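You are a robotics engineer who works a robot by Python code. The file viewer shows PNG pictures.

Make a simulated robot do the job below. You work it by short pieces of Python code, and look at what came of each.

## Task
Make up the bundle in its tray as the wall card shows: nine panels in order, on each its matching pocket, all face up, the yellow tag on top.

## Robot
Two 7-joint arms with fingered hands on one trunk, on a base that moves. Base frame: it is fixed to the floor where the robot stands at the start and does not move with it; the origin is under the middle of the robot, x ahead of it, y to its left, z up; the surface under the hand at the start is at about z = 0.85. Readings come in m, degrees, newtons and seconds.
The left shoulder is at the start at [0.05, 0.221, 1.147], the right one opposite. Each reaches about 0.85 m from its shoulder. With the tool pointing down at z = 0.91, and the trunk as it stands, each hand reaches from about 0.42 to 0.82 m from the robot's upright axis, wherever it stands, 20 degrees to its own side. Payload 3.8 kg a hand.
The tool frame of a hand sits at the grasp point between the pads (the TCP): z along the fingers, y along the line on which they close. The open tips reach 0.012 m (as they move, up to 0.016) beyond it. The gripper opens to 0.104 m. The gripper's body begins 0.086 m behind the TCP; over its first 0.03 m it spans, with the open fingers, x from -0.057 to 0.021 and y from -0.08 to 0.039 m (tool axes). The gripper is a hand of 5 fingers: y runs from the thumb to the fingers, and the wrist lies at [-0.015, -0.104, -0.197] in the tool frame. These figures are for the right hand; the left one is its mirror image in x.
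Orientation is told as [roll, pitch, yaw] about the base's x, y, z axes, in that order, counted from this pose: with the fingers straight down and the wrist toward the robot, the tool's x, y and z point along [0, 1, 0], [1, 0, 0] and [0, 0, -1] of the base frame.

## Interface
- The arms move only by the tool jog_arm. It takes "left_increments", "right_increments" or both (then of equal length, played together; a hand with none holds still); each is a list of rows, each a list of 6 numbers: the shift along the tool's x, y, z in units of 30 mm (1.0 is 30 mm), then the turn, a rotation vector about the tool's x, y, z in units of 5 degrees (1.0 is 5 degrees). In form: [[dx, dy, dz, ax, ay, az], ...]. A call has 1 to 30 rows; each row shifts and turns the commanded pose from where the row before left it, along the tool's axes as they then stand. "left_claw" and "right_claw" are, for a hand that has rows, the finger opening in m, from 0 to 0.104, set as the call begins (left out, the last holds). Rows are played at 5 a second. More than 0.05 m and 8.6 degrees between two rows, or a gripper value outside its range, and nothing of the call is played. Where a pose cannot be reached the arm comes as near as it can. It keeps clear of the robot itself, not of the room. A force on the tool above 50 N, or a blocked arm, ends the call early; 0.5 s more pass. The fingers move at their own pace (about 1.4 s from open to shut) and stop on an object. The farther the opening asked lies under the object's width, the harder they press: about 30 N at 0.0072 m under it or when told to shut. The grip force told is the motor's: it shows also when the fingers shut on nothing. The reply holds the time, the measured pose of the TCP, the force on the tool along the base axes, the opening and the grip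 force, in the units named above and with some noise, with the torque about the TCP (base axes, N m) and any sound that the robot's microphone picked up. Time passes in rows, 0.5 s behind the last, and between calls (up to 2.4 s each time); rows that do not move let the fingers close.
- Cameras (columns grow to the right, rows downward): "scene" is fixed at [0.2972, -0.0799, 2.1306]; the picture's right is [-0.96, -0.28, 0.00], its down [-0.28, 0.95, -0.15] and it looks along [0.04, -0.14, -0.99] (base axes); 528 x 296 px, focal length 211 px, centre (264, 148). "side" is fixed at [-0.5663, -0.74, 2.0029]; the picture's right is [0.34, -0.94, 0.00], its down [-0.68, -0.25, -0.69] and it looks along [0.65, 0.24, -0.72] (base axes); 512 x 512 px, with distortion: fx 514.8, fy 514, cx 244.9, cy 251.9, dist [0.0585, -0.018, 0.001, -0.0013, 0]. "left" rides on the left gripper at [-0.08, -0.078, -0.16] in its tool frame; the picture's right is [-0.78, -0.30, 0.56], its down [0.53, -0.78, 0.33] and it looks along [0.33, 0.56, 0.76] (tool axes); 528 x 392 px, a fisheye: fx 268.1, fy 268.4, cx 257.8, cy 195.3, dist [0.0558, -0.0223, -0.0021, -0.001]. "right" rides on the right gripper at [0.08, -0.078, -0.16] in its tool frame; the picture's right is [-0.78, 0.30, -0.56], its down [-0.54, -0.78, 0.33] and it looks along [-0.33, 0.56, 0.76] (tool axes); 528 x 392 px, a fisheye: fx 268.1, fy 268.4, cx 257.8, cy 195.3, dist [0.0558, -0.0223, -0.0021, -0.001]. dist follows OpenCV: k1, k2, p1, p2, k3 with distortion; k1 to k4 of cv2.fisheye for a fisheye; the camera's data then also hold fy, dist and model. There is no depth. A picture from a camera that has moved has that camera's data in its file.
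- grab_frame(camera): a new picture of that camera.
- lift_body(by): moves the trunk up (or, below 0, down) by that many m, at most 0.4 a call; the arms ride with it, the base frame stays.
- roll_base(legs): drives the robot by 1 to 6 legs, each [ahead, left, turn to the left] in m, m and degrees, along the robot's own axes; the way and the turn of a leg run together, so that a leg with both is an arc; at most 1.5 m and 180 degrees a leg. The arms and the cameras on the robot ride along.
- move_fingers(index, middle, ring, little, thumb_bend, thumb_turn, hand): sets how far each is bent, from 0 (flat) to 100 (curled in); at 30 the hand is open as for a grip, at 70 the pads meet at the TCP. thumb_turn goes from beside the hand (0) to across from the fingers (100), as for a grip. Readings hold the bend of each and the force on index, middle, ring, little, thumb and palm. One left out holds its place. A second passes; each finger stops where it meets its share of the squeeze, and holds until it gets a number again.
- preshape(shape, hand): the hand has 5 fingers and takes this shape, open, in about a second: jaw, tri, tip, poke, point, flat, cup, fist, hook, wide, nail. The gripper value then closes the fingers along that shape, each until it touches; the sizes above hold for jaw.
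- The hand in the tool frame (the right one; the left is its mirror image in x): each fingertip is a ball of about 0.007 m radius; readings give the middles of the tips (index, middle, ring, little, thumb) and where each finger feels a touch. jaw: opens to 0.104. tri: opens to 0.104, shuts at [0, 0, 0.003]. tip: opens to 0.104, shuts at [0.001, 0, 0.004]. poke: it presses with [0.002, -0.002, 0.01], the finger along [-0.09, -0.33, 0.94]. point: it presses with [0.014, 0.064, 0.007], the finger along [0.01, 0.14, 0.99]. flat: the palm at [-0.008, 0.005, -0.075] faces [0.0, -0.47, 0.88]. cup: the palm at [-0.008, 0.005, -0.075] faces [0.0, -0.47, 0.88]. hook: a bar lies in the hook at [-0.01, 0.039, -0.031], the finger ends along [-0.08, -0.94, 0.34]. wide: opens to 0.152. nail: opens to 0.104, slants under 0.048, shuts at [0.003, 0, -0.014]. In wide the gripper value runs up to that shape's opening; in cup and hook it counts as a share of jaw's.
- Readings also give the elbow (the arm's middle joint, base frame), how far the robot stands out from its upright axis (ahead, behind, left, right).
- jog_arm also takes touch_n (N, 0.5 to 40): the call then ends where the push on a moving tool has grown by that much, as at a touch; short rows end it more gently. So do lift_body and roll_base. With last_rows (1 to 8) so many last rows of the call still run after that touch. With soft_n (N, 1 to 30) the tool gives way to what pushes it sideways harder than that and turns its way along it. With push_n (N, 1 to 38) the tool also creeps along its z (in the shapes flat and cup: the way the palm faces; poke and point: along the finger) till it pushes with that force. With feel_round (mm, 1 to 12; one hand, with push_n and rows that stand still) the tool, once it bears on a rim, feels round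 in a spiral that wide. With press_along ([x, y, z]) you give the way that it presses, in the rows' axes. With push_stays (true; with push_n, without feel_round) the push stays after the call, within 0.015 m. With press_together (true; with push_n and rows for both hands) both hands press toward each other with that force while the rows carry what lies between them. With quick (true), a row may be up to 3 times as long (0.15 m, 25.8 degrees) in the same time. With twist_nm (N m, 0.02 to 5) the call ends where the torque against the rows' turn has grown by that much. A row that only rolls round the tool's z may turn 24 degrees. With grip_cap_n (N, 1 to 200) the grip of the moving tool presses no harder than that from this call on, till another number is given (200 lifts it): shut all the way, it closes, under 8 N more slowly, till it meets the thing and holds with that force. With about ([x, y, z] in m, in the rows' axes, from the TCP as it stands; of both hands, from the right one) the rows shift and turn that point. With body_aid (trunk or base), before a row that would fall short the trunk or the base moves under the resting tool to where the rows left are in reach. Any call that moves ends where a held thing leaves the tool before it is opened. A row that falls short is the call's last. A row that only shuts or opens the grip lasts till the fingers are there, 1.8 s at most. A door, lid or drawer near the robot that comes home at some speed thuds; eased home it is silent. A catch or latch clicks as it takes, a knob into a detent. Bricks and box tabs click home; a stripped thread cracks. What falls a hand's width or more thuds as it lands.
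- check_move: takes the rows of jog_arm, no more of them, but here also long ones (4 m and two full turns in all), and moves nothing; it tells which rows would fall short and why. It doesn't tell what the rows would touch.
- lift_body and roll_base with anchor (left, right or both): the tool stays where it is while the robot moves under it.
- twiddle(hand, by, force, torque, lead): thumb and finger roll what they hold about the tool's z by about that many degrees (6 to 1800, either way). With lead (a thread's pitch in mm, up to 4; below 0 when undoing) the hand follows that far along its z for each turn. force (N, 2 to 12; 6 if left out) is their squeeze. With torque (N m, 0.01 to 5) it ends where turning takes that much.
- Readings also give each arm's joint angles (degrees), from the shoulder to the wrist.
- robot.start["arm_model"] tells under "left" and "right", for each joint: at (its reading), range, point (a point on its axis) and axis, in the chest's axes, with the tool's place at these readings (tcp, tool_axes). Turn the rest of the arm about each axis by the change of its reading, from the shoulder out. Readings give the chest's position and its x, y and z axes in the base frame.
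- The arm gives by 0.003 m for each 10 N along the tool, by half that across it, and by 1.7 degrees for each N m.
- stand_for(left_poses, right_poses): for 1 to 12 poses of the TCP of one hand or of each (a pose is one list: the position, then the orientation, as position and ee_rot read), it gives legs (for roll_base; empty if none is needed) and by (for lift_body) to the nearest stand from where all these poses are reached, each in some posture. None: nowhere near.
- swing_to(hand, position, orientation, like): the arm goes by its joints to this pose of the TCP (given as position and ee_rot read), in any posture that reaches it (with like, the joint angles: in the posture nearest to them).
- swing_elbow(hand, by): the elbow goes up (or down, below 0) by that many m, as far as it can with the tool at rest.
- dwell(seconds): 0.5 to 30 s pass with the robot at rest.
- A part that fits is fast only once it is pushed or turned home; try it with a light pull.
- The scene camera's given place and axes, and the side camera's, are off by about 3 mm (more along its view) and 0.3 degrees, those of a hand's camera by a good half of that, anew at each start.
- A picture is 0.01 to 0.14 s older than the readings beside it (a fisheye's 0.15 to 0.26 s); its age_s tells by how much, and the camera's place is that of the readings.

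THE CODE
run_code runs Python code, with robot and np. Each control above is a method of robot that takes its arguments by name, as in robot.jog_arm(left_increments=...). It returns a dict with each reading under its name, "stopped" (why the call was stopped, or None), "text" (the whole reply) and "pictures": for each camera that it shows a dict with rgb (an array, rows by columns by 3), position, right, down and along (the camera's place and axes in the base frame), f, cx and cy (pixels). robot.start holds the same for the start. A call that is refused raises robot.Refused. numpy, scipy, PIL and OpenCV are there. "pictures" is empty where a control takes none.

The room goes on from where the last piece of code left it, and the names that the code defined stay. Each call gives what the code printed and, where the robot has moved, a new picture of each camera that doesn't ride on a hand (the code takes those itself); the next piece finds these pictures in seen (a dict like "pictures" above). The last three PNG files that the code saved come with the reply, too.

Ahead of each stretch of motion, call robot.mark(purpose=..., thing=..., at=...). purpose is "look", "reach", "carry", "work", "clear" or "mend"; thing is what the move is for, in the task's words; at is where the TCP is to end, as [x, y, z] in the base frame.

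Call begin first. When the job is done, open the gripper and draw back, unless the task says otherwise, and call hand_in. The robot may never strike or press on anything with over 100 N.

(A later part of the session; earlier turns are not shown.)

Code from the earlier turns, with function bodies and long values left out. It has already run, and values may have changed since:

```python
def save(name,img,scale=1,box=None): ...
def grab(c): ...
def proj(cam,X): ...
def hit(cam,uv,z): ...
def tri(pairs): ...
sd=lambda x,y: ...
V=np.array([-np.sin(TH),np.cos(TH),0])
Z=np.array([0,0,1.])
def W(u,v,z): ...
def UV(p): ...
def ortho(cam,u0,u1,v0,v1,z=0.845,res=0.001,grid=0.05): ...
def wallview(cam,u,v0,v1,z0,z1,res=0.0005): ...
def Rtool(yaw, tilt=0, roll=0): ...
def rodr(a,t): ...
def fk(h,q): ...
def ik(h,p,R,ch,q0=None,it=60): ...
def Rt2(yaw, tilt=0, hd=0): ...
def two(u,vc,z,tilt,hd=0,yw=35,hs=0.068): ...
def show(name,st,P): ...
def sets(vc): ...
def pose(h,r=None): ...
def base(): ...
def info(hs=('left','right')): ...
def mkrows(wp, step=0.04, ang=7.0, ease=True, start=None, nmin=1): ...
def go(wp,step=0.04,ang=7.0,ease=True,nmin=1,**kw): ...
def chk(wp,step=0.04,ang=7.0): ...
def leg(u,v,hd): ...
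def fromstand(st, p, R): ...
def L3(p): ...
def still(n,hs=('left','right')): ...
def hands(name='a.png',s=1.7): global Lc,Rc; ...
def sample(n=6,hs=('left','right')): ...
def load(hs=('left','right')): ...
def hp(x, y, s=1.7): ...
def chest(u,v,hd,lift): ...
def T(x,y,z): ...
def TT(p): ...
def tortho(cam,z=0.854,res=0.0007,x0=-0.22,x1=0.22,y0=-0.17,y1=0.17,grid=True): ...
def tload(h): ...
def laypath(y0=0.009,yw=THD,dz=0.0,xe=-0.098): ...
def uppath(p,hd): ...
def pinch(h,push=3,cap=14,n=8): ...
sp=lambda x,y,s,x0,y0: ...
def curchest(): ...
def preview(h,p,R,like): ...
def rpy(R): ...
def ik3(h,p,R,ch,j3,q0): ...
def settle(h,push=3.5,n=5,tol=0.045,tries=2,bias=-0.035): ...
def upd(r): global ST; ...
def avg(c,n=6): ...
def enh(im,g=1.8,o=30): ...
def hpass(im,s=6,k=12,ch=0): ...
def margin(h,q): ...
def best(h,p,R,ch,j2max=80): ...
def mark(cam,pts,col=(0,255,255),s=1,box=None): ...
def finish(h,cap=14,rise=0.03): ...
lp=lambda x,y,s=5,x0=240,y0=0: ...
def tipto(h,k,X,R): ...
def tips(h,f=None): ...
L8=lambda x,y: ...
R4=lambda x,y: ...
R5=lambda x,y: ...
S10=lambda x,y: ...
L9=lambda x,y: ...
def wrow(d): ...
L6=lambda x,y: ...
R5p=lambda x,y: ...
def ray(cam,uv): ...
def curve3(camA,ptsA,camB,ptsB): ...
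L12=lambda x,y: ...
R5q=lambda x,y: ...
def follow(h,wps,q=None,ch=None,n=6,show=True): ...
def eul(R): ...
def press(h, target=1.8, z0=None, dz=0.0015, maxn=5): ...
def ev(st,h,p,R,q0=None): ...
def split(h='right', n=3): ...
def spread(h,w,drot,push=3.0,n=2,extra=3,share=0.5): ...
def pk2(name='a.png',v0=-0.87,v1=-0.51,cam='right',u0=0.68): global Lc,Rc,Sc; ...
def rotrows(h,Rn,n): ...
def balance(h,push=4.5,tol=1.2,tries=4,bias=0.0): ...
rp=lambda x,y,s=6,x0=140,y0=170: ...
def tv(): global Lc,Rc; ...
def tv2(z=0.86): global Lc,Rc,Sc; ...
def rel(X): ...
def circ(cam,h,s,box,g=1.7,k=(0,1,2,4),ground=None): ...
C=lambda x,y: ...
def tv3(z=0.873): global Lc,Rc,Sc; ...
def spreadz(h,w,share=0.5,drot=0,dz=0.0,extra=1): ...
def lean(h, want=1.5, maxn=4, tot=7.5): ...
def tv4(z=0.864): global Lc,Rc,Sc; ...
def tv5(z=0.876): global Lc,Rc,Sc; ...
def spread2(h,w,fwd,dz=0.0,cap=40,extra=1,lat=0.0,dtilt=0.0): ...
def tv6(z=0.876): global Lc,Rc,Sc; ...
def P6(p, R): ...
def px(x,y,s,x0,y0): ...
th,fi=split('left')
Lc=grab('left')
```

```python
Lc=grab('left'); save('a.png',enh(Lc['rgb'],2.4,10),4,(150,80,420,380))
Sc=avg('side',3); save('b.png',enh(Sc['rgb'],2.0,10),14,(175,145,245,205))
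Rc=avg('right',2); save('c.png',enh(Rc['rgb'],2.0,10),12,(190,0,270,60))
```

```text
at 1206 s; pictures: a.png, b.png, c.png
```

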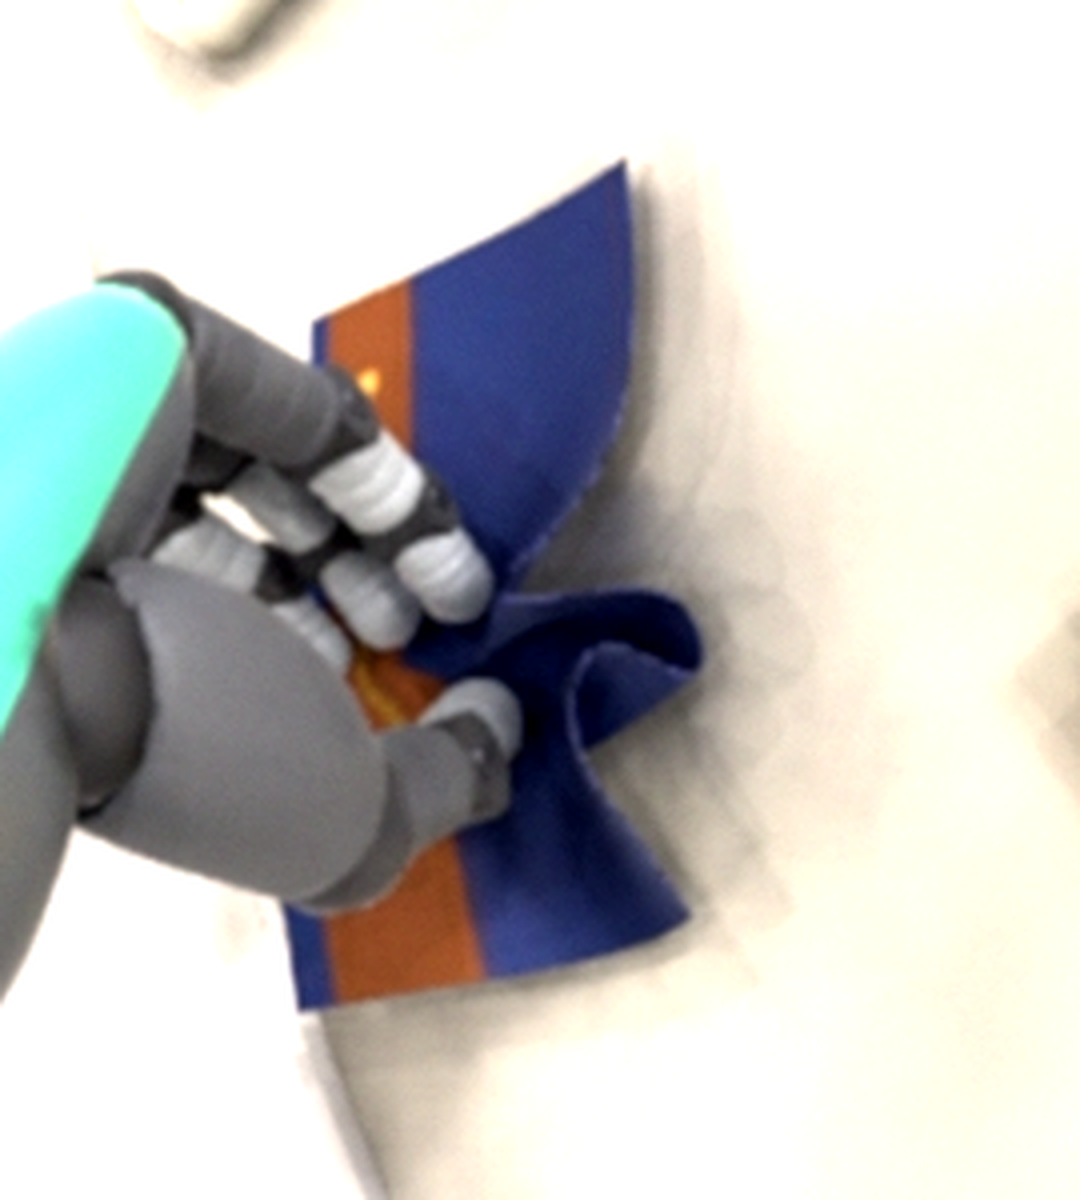

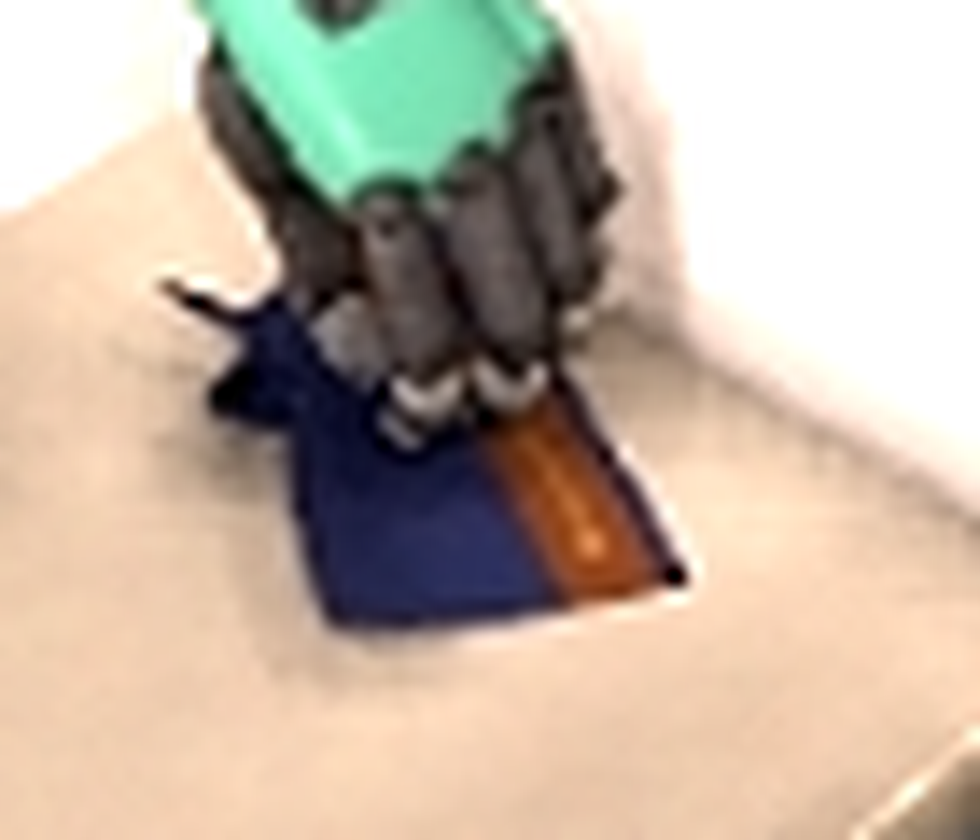

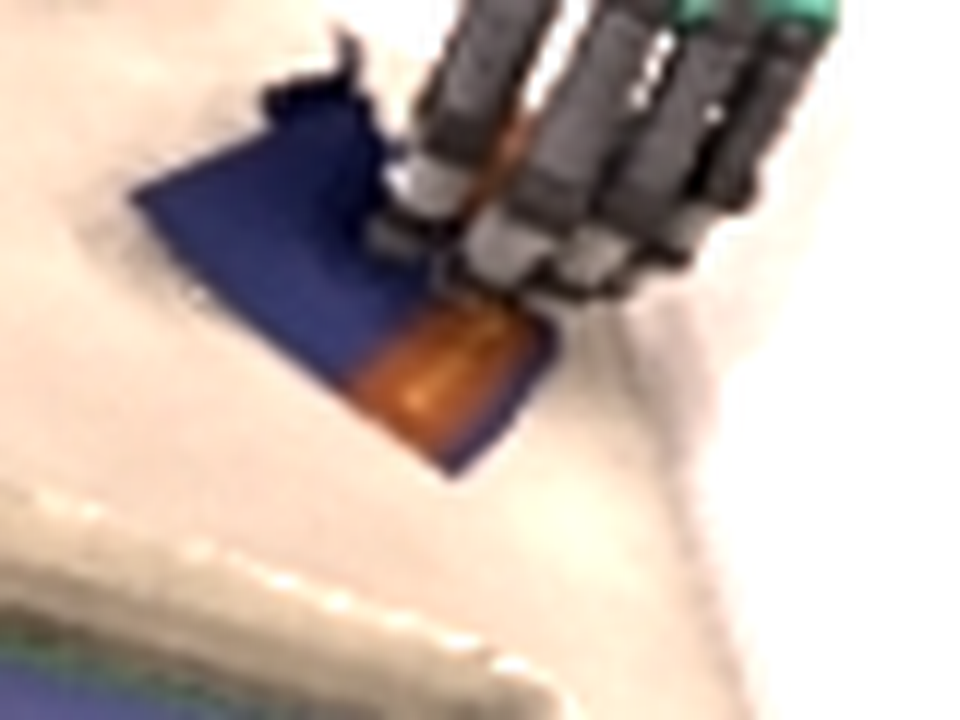

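```python
robot.mark(purpose="mend",thing="flatten the crumpled blue pocket",at=list(map(float,pose('left')[0])))
r=upd(robot.jog_arm(left_increments=[[0]*6]*6,left_claw=0.10))
th,fi=split('left'); info(('left',))
Lc=grab('left'); save('a.png',enh(Lc['rgb'],2.0,10),4,(150,80,420,380))
```

```text
F 0.76 tx -0.025 thumb 0.16 fingers 0.60 Fuv [-0.18  0.24] w 0.0951 tips [[np.float64(0.7716), np.float64(0.1587), np.float64(0.8599)], [np.float64(0.7872), np.float64(0.1564), np.float64(0.8631)], [np.float64(0.774), np.float64(0.2741), np.float64(0.8594)]]
t 1209.5 base [  0.127  -0.039 -16.6  ] chest [0.091, -0.0709, 1.2696] [0.7781, -0.6271, -0.0371]
left uvz [0.7673 0.2167 0.8616] rot [  5.   -0.3 -96.9] F [-0.4, 0.3, -0.1] w 0.0951 g 0.0 ff [0.0, 0.0, 0.1, 0.0, 0.0, 0.0] q [  61   36  -37   18   89  -84 -114] el [0.47 0.25 1.16]
at 1210 s; pictures: scene, side, a.png
```

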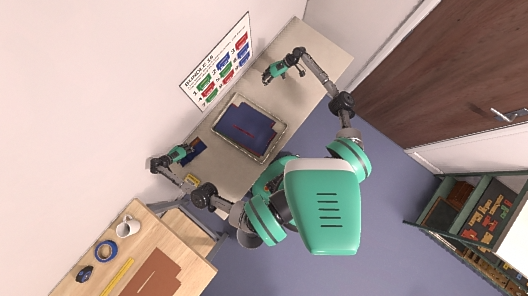

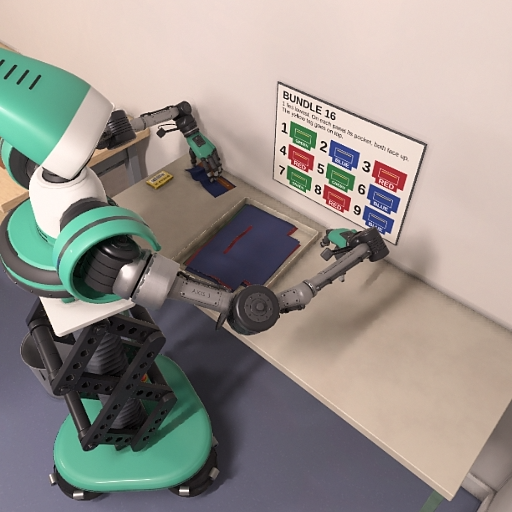

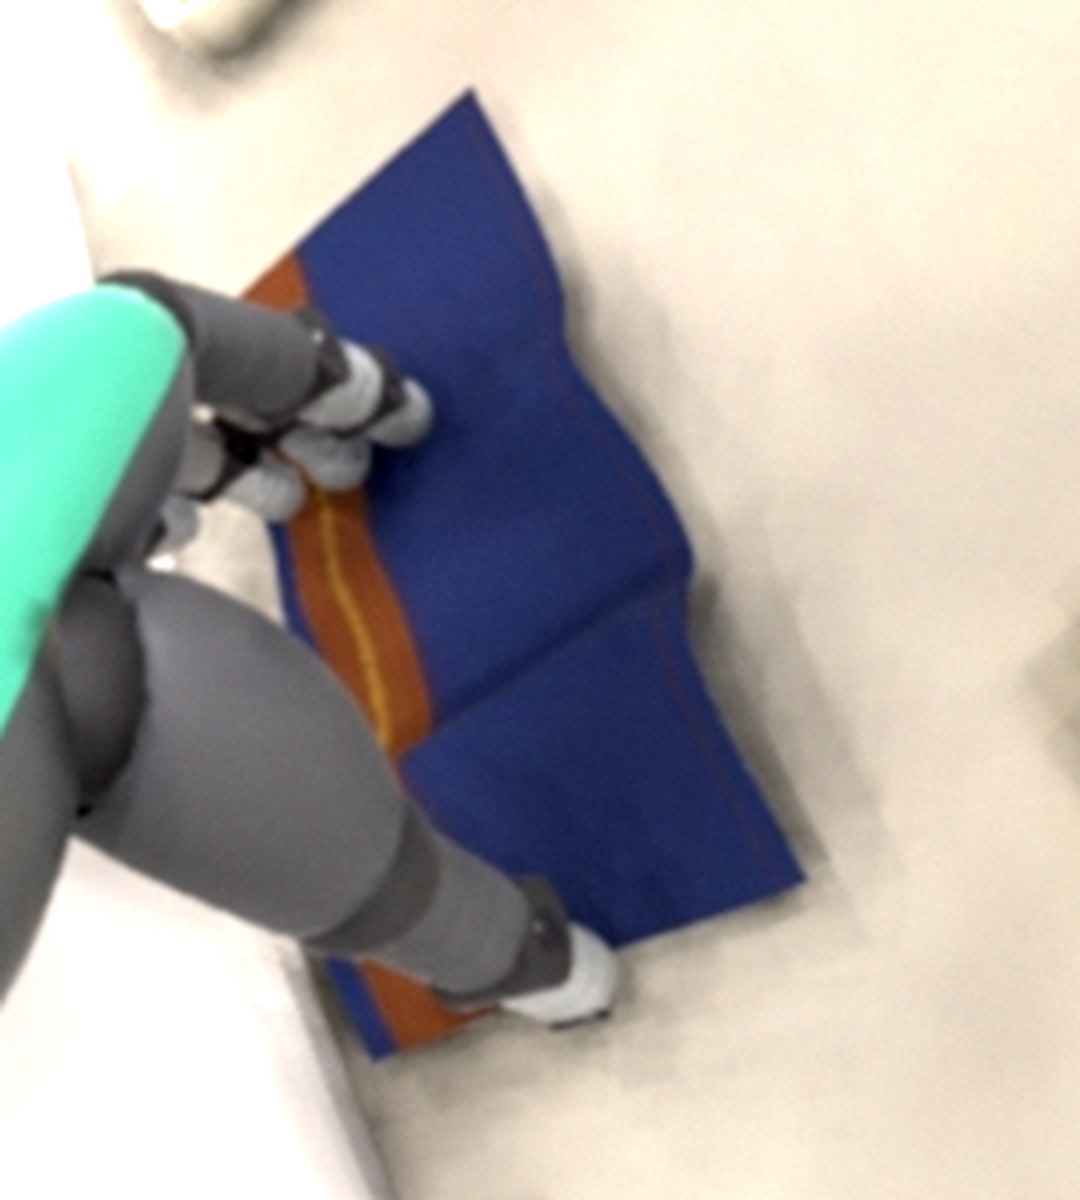

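```python
Lc=avg('left',3); save('a.png',enh(ortho(Lc,0.66,0.86,0.06,0.33,z=0.853,res=0.0003,grid=0.02),2.6,10))
Sc=avg('side',5); save('b.png',enh(Sc['rgb'],2.0,10),14,(175,145,245,205))
Rc=avg('right',3); save('c.png',enh(Rc['rgb'],2.0,10),12,(190,0,270,60))
```

```text
at 1210 s; pictures: a.png, b.png, c.png
```

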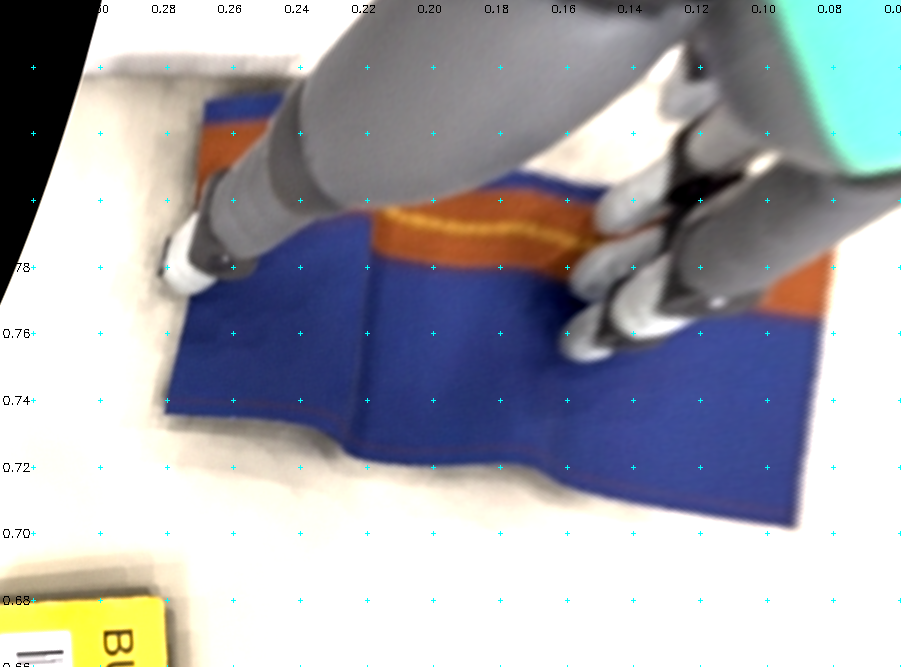

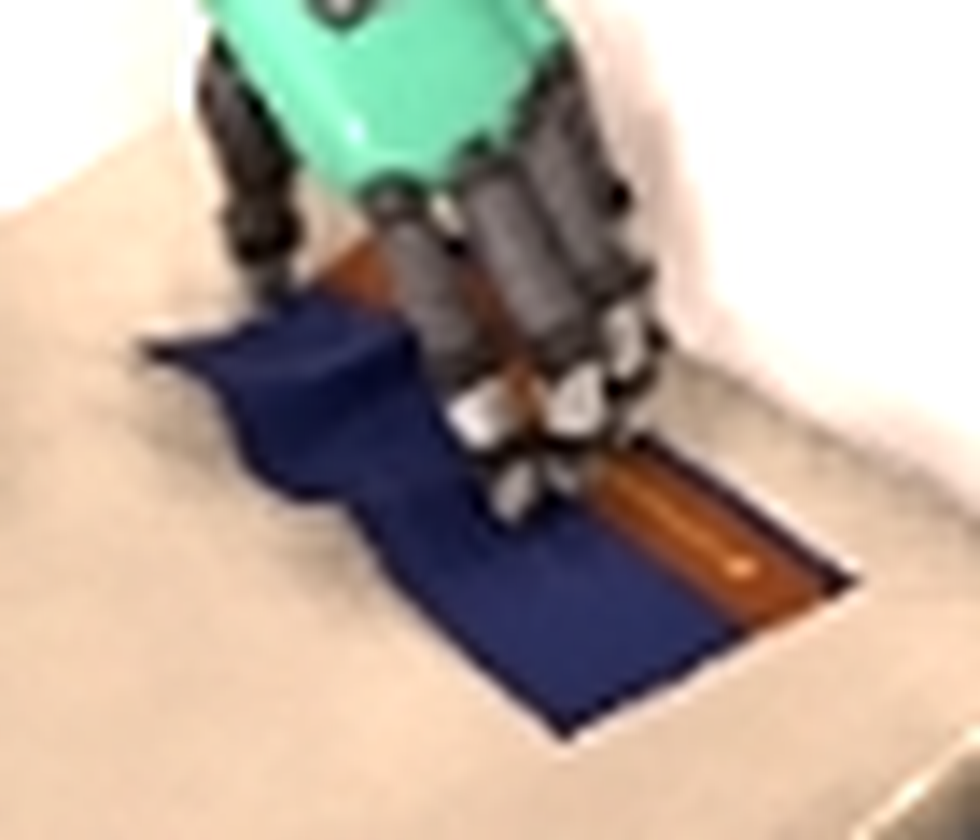

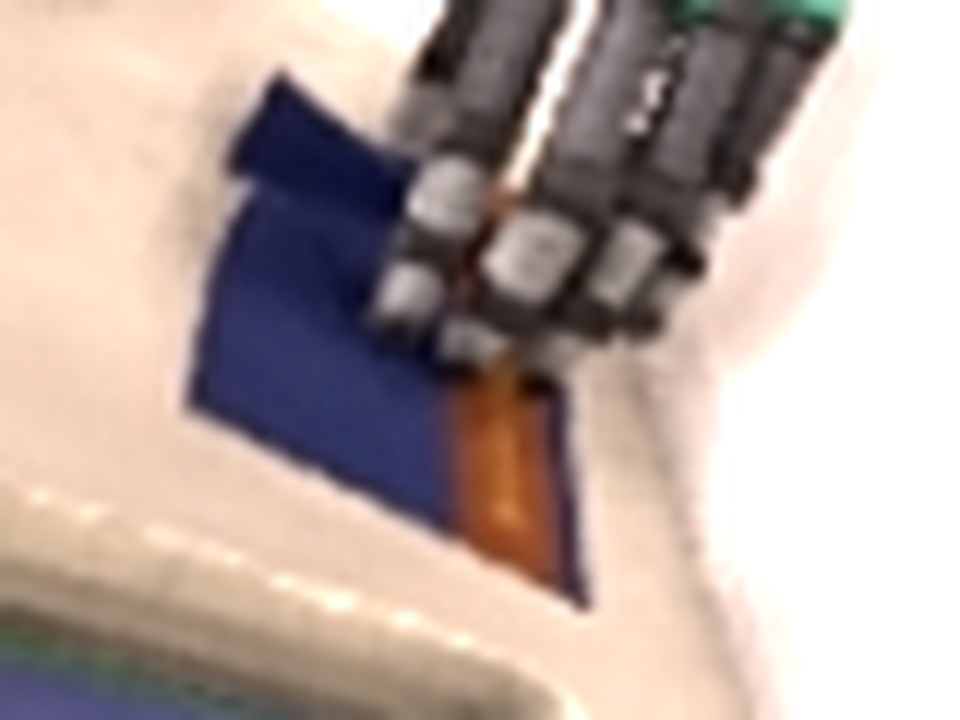

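```python
p,R=pose('left')
pk=W(0.767,0.228,0.862); Rk=Rtool(-96,0.0,5.5)
c=chk({'left':[(p+0.022*Z,R),(pk+0.024*Z,Rk),(pk,Rk)]},step=0.01)
if 'every row' in c['text']:
    robot.mark(purpose="mend",thing="take the blue pocket by its ridge",at=list(map(float,pk)))
    r=go({'left':[(p+0.024*Z+0.003*V,R)]},step=0.01)
    print(r['stopped'])
    r=go({'left':[(pk+0.022*Z,Rk)]},left_claw=0.044,nmin=3)
    print(r['stopped']); info(('left',)); print([t.round(4) for t in tips('left')])
    Lc=avg('left',2); save('a.png',enh(Lc['rgb'],2.4,10),4,(150,80,420,380))
    Sc=avg('side',5); save('b.png',enh(Sc['rgb'],2.0,10),14,(175,145,245,205))
```

```text
every row is in reach
left fingertips at the last pose, as now bent (base frame): [[0.763, -0.125, 0.856], [0.778, -0.133, 0.857], [0.791, -0.141, 0.861], [0.805, -0.143, 0.88], [0.823, -0.026, 0.857]]
None
None
t 1212.3 base [  0.127  -0.039 -16.6  ] chest [0.091, -0.0706, 1.2696] [0.778, -0.6271, -0.0369]
left uvz [0.7668 0.2259 0.8831] rot [  5.6  -0.2 -96.1] F [0.2, -0.1, 0.1] w 0.0464 g 1.5 ff [0.0, 0.1, 0.1, 0.0, 0.1, 0.1] q [  57   41  -35   29   90  -85 -108] el [0.46 0.28 1.15]
[array([0.7579, 0.1973, 0.8783]), array([0.7755, 0.1953, 0.8798]), array([0.7902, 0.1922, 0.8861]), array([0.8035, 0.1898, 0.899 ]), array([0.7698, 0.2571, 0.8802])]
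at 1212 s; pictures: scene, side, a.png, b.png
```

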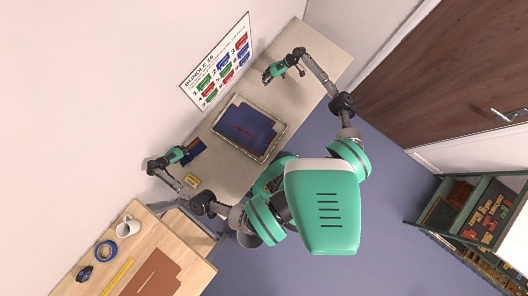

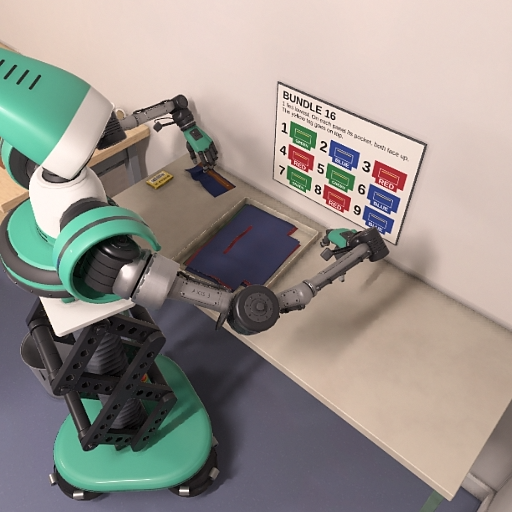

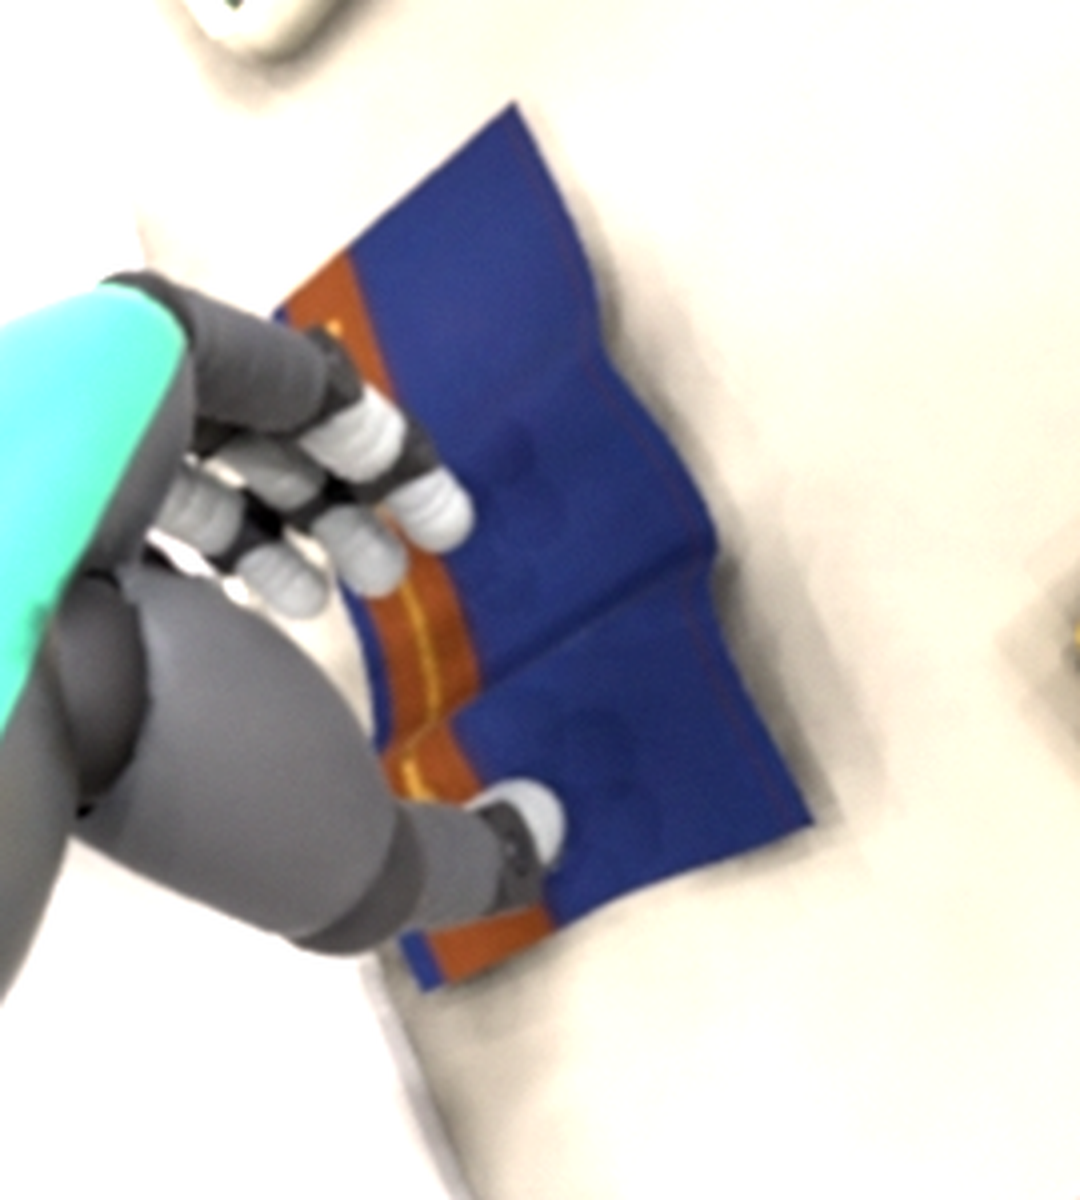

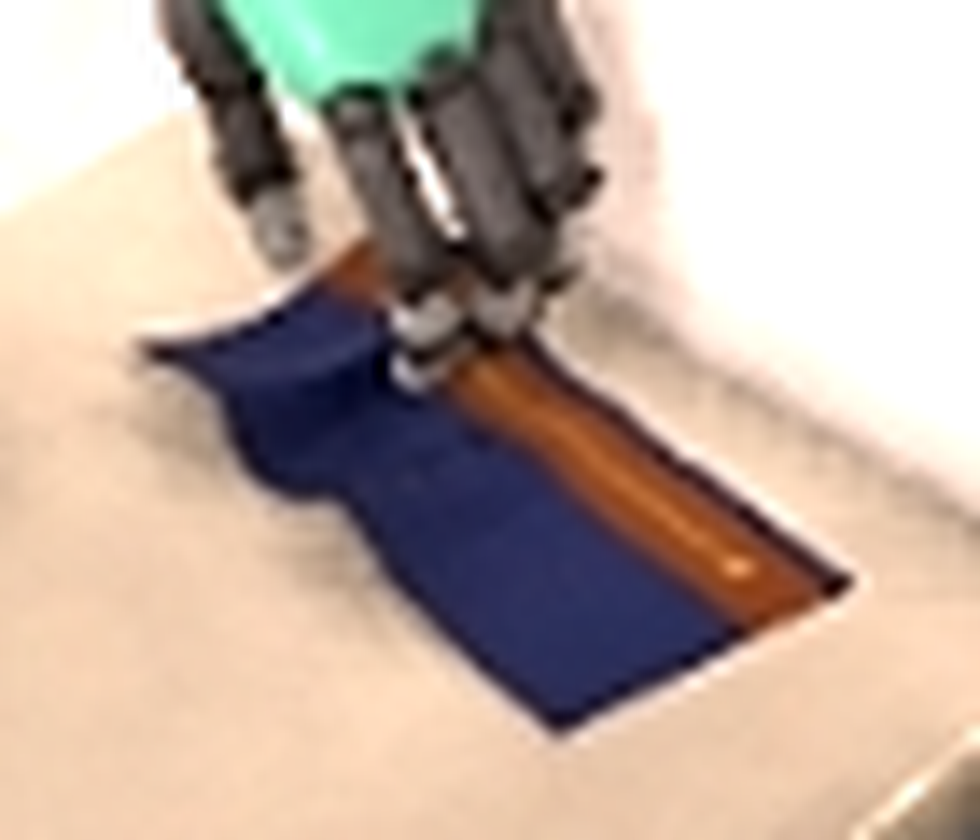

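```python
Rk=Rtool(-96,1.3,5.0)
r=go({'left':[(W(0.768,0.229,0.866),Rk)]},step=0.007,grip_cap_n=6)
print(r['stopped']); info(('left',)); print([t.round(4) for t in tips('left')])
Lc=grab('left'); save('a.png',enh(Lc['rgb'],2.4,10),4,(150,80,420,380))
```

```text
None
t 1215.2 base [  0.127  -0.039 -16.6  ] chest [0.09, -0.0708, 1.2694] [0.7781, -0.6271, -0.0378]
left uvz [0.767  0.2308 0.8668] rot [  5.2  -1.3 -96.1] F [0.0, 0.3, 0.0] w 0.0437 g 0.1 ff [0.1, 0.0, 0.0, 0.0, 0.1, 0.0] q [  62   29   22   13   31  -90 -120] el [0.47 0.25 1.17]
[array([0.758 , 0.2022, 0.8626]), array([0.7743, 0.2007, 0.8651]), array([0.7901, 0.1983, 0.8695]), array([0.8038, 0.195 , 0.8831]), array([0.7704, 0.2599, 0.8627])]
at 1215 s; pictures: scene, side, a.png
```

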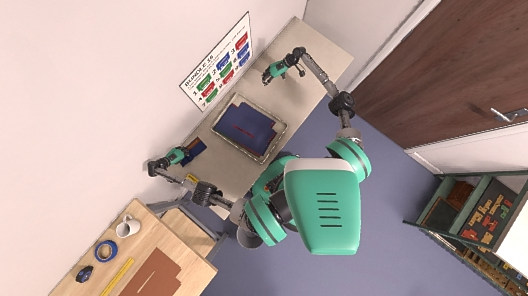

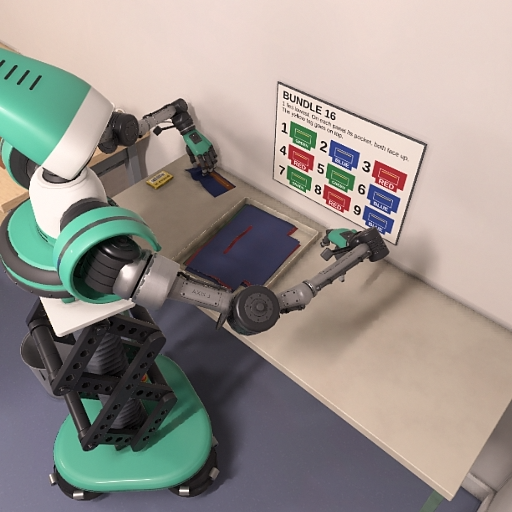

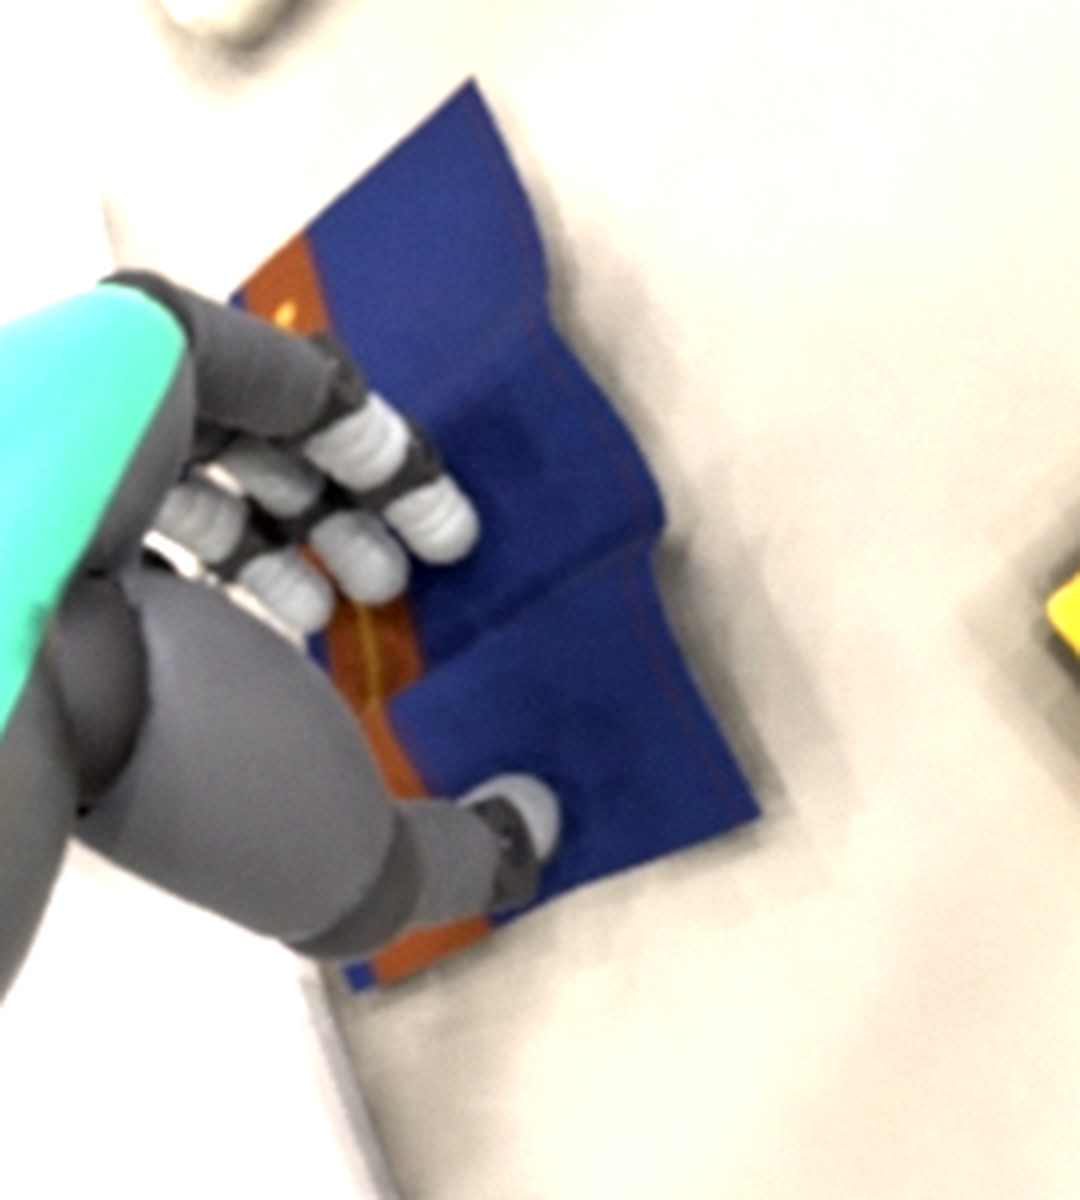

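```python
r=go({'left':[(W(0.7655,0.229,0.8612),Rtool(-96,1.3,5.3))]},step=0.003,grip_cap_n=6)
print(r['stopped']); split('left'); info(('left',))
Lc=grab('left'); save('a.png',enh(Lc['rgb'],2.4,10),4,(150,80,420,380))
```

```text
None
  F -0.80 tx -0.014 thumb -0.64 fingers -0.16 Fuv [0.48 0.95] w 0.0437 tips [[np.float64(0.7735), np.float64(0.1981), np.float64(0.8613)], [np.float64(0.7894), np.float64(0.1958), np.float64(0.8657)], [np.float64(0.7692), np.float64(0.2573), np.float64(0.8592)]]
t 1216.6 base [  0.127  -0.039 -16.6  ] chest [0.0897, -0.0705, 1.2699] [0.7781, -0.6271, -0.0372]
left uvz [0.766  0.2281 0.8631] rot [  5.2  -1.1 -95.6] F [0.8, 0.7, -0.8] w 0.0437 g 0.1 ff [0.0, 0.0, 0.0, 0.1, 0.1, 0.1] q [  60   28   21   16   33  -90 -118] el [0.47 0.25 1.16]
at 1217 s; pictures: scene, side, a.png
```

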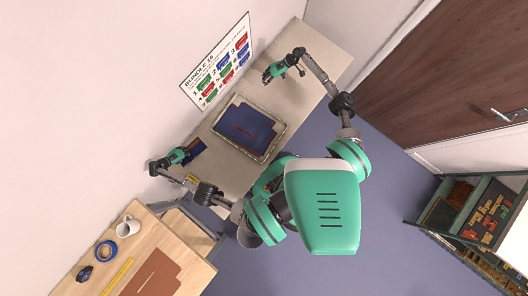

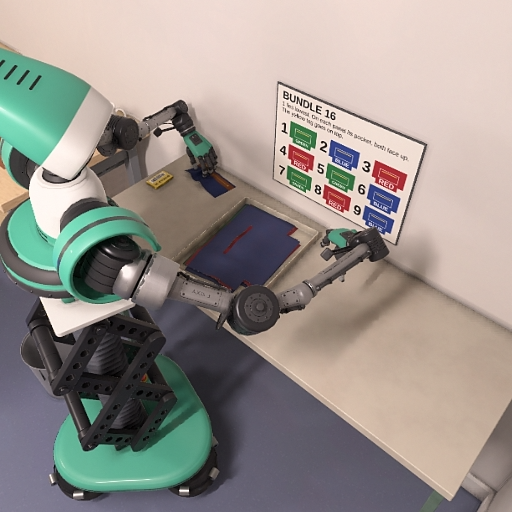

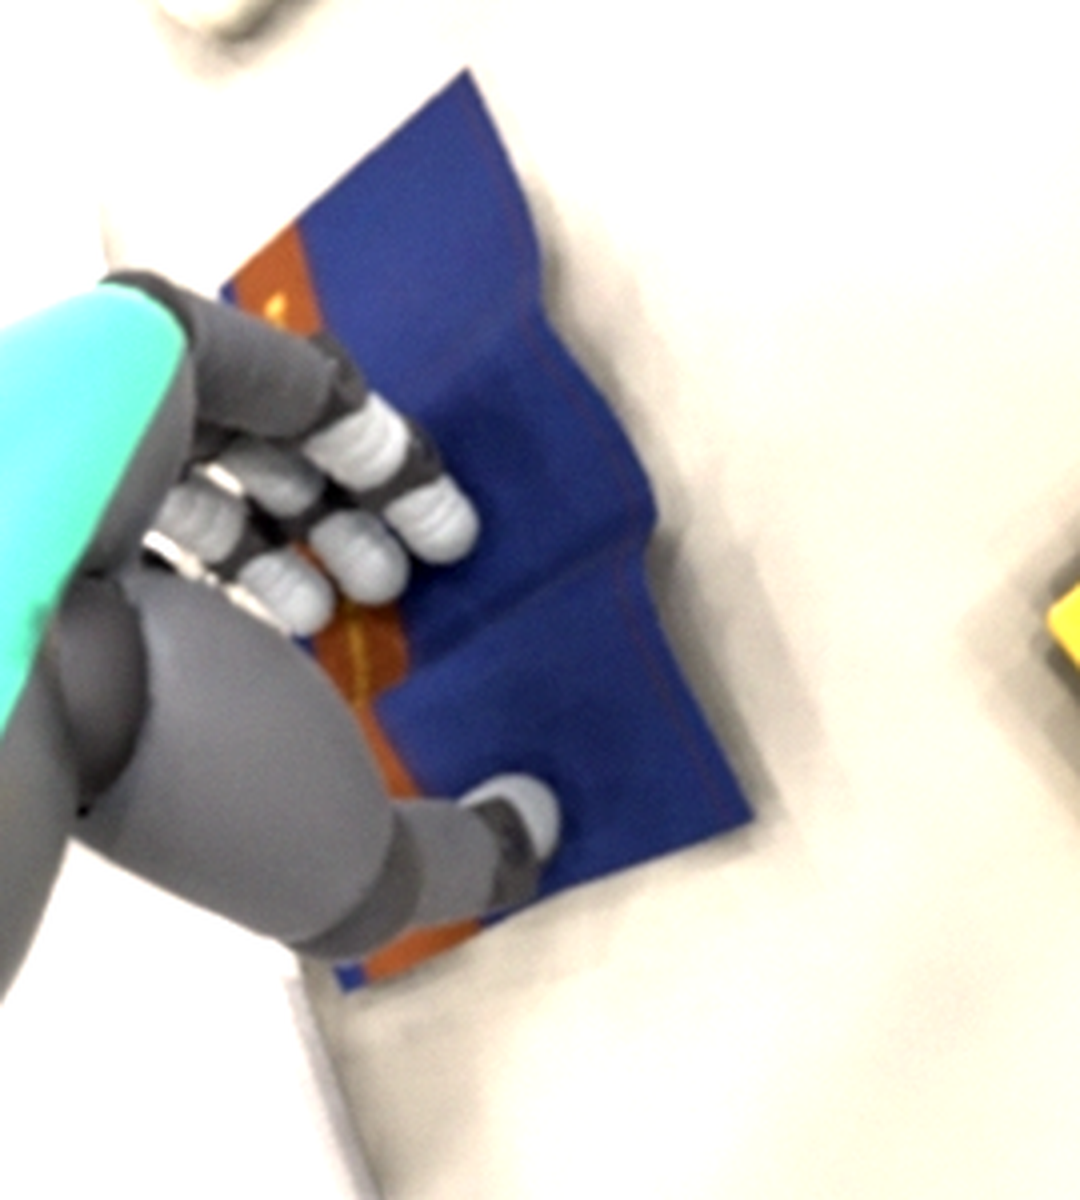

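```python
r=upd(robot.jog_arm(left_increments=[[0,0,0.0015/0.03,0,0,0],[0]*6,[0]*6],grip_cap_n=6))
th,fi=split('left'); info(('left',))
Lc=grab('left'); save('a.png',enh(Lc['rgb'],2.4,10),4,(150,80,420,380))
```

```text
F 4.41 tx 0.129 thumb 4.41 fingers 0.00 Fuv [-0.38 -0.28] w 0.0437 tips [[np.float64(0.7727), np.float64(0.1992), np.float64(0.8605)], [np.float64(0.7885), np.float64(0.1969), np.float64(0.8649)], [np.float64(0.7683), np.float64(0.2583), np.float64(0.8584)]]
t 1217.4 base [  0.127  -0.039 -16.6  ] chest [0.0894, -0.0711, 1.2702] [0.7781, -0.6271, -0.0367]
left uvz [0.7651 0.2292 0.8623] rot [  5.3  -1.  -95.6] F [-0.7, -0.1, 4.5] w 0.0437 g 0.1 ff [0.0, 0.0, 0.1, 0.0, 2.6, 0.0] q [  62   29   20   13   33  -89 -119] el [0.48 0.25 1.17]
at 1217 s; pictures: scene, side, a.png
```

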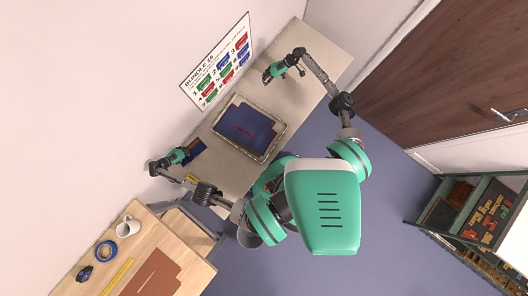

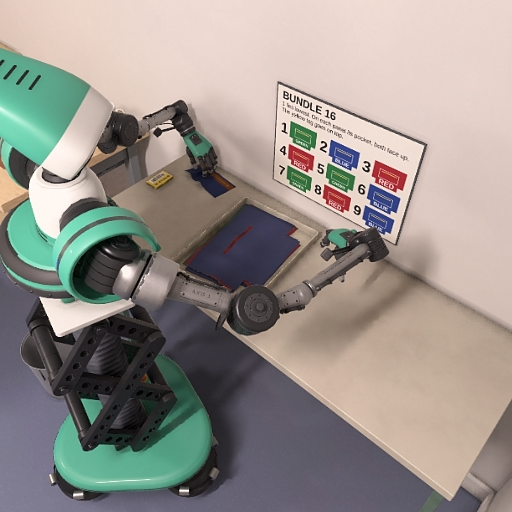

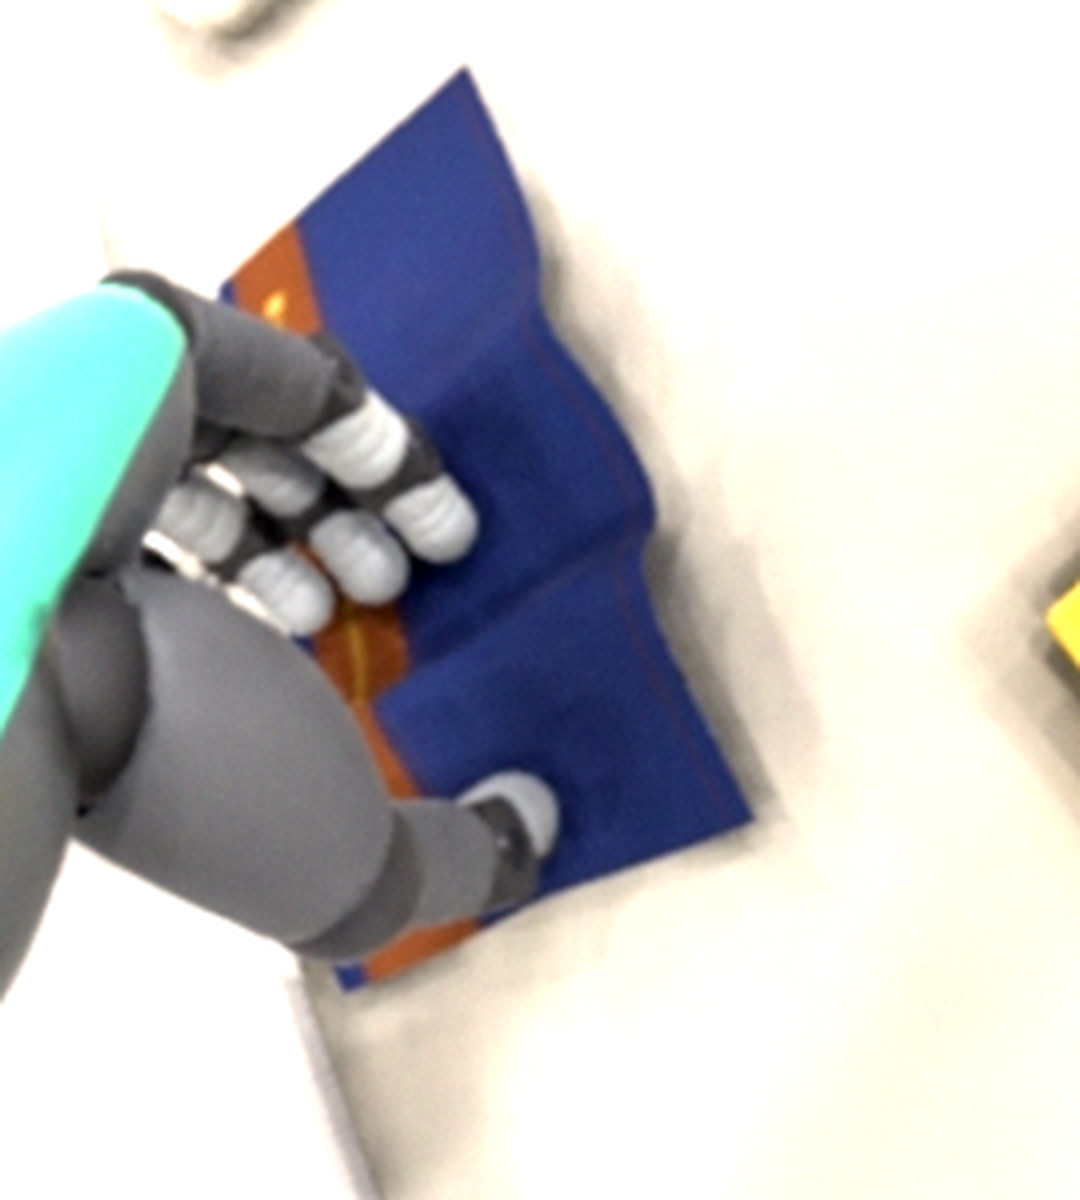

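```python
r=upd(robot.jog_arm(left_increments=[[0,0,-0.0001/0.03,0.16,0,0],[0]*6,[0]*6],grip_cap_n=6))
th,fi=split('left'); info(('left',))
if fi>0.8 and th>0.6:
    robot.mark(purpose="work",thing="pinch up blue pocket",at=list(map(float,pose('left')[0])))
    finish('left',cap=6,rise=0.012)
    info(('left',))
Lc=grab('left'); save('a.png',enh(Lc['rgb'],2.4,10),4,(150,80,420,380))
```

```text
F 4.42 tx -0.130 thumb -0.02 fingers 4.44 Fuv [ 0.27 -0.38] w 0.044 tips [[np.float64(0.7722), np.float64(0.1978), np.float64(0.8591)], [np.float64(0.788), np.float64(0.1955), np.float64(0.8636)], [np.float64(0.7678), np.float64(0.257), np.float64(0.8578)]]
t 1218.5 base [  0.127  -0.039 -16.6  ] chest [0.0896, -0.0717, 1.2693] [0.7781, -0.6271, -0.0372]
left uvz [0.7646 0.2278 0.8613] rot [  5.4  -0.3 -95.6] F [1.5, 0.3, 3.2] w 0.044 g 0.1 ff [0.2, 0.0, 0.0, 0.0, 0.0, 0.0] q [  58   27   24   20   30  -92 -118] el [0.47 0.24 1.15]
at 1218 s; pictures: scene, side, a.png
```

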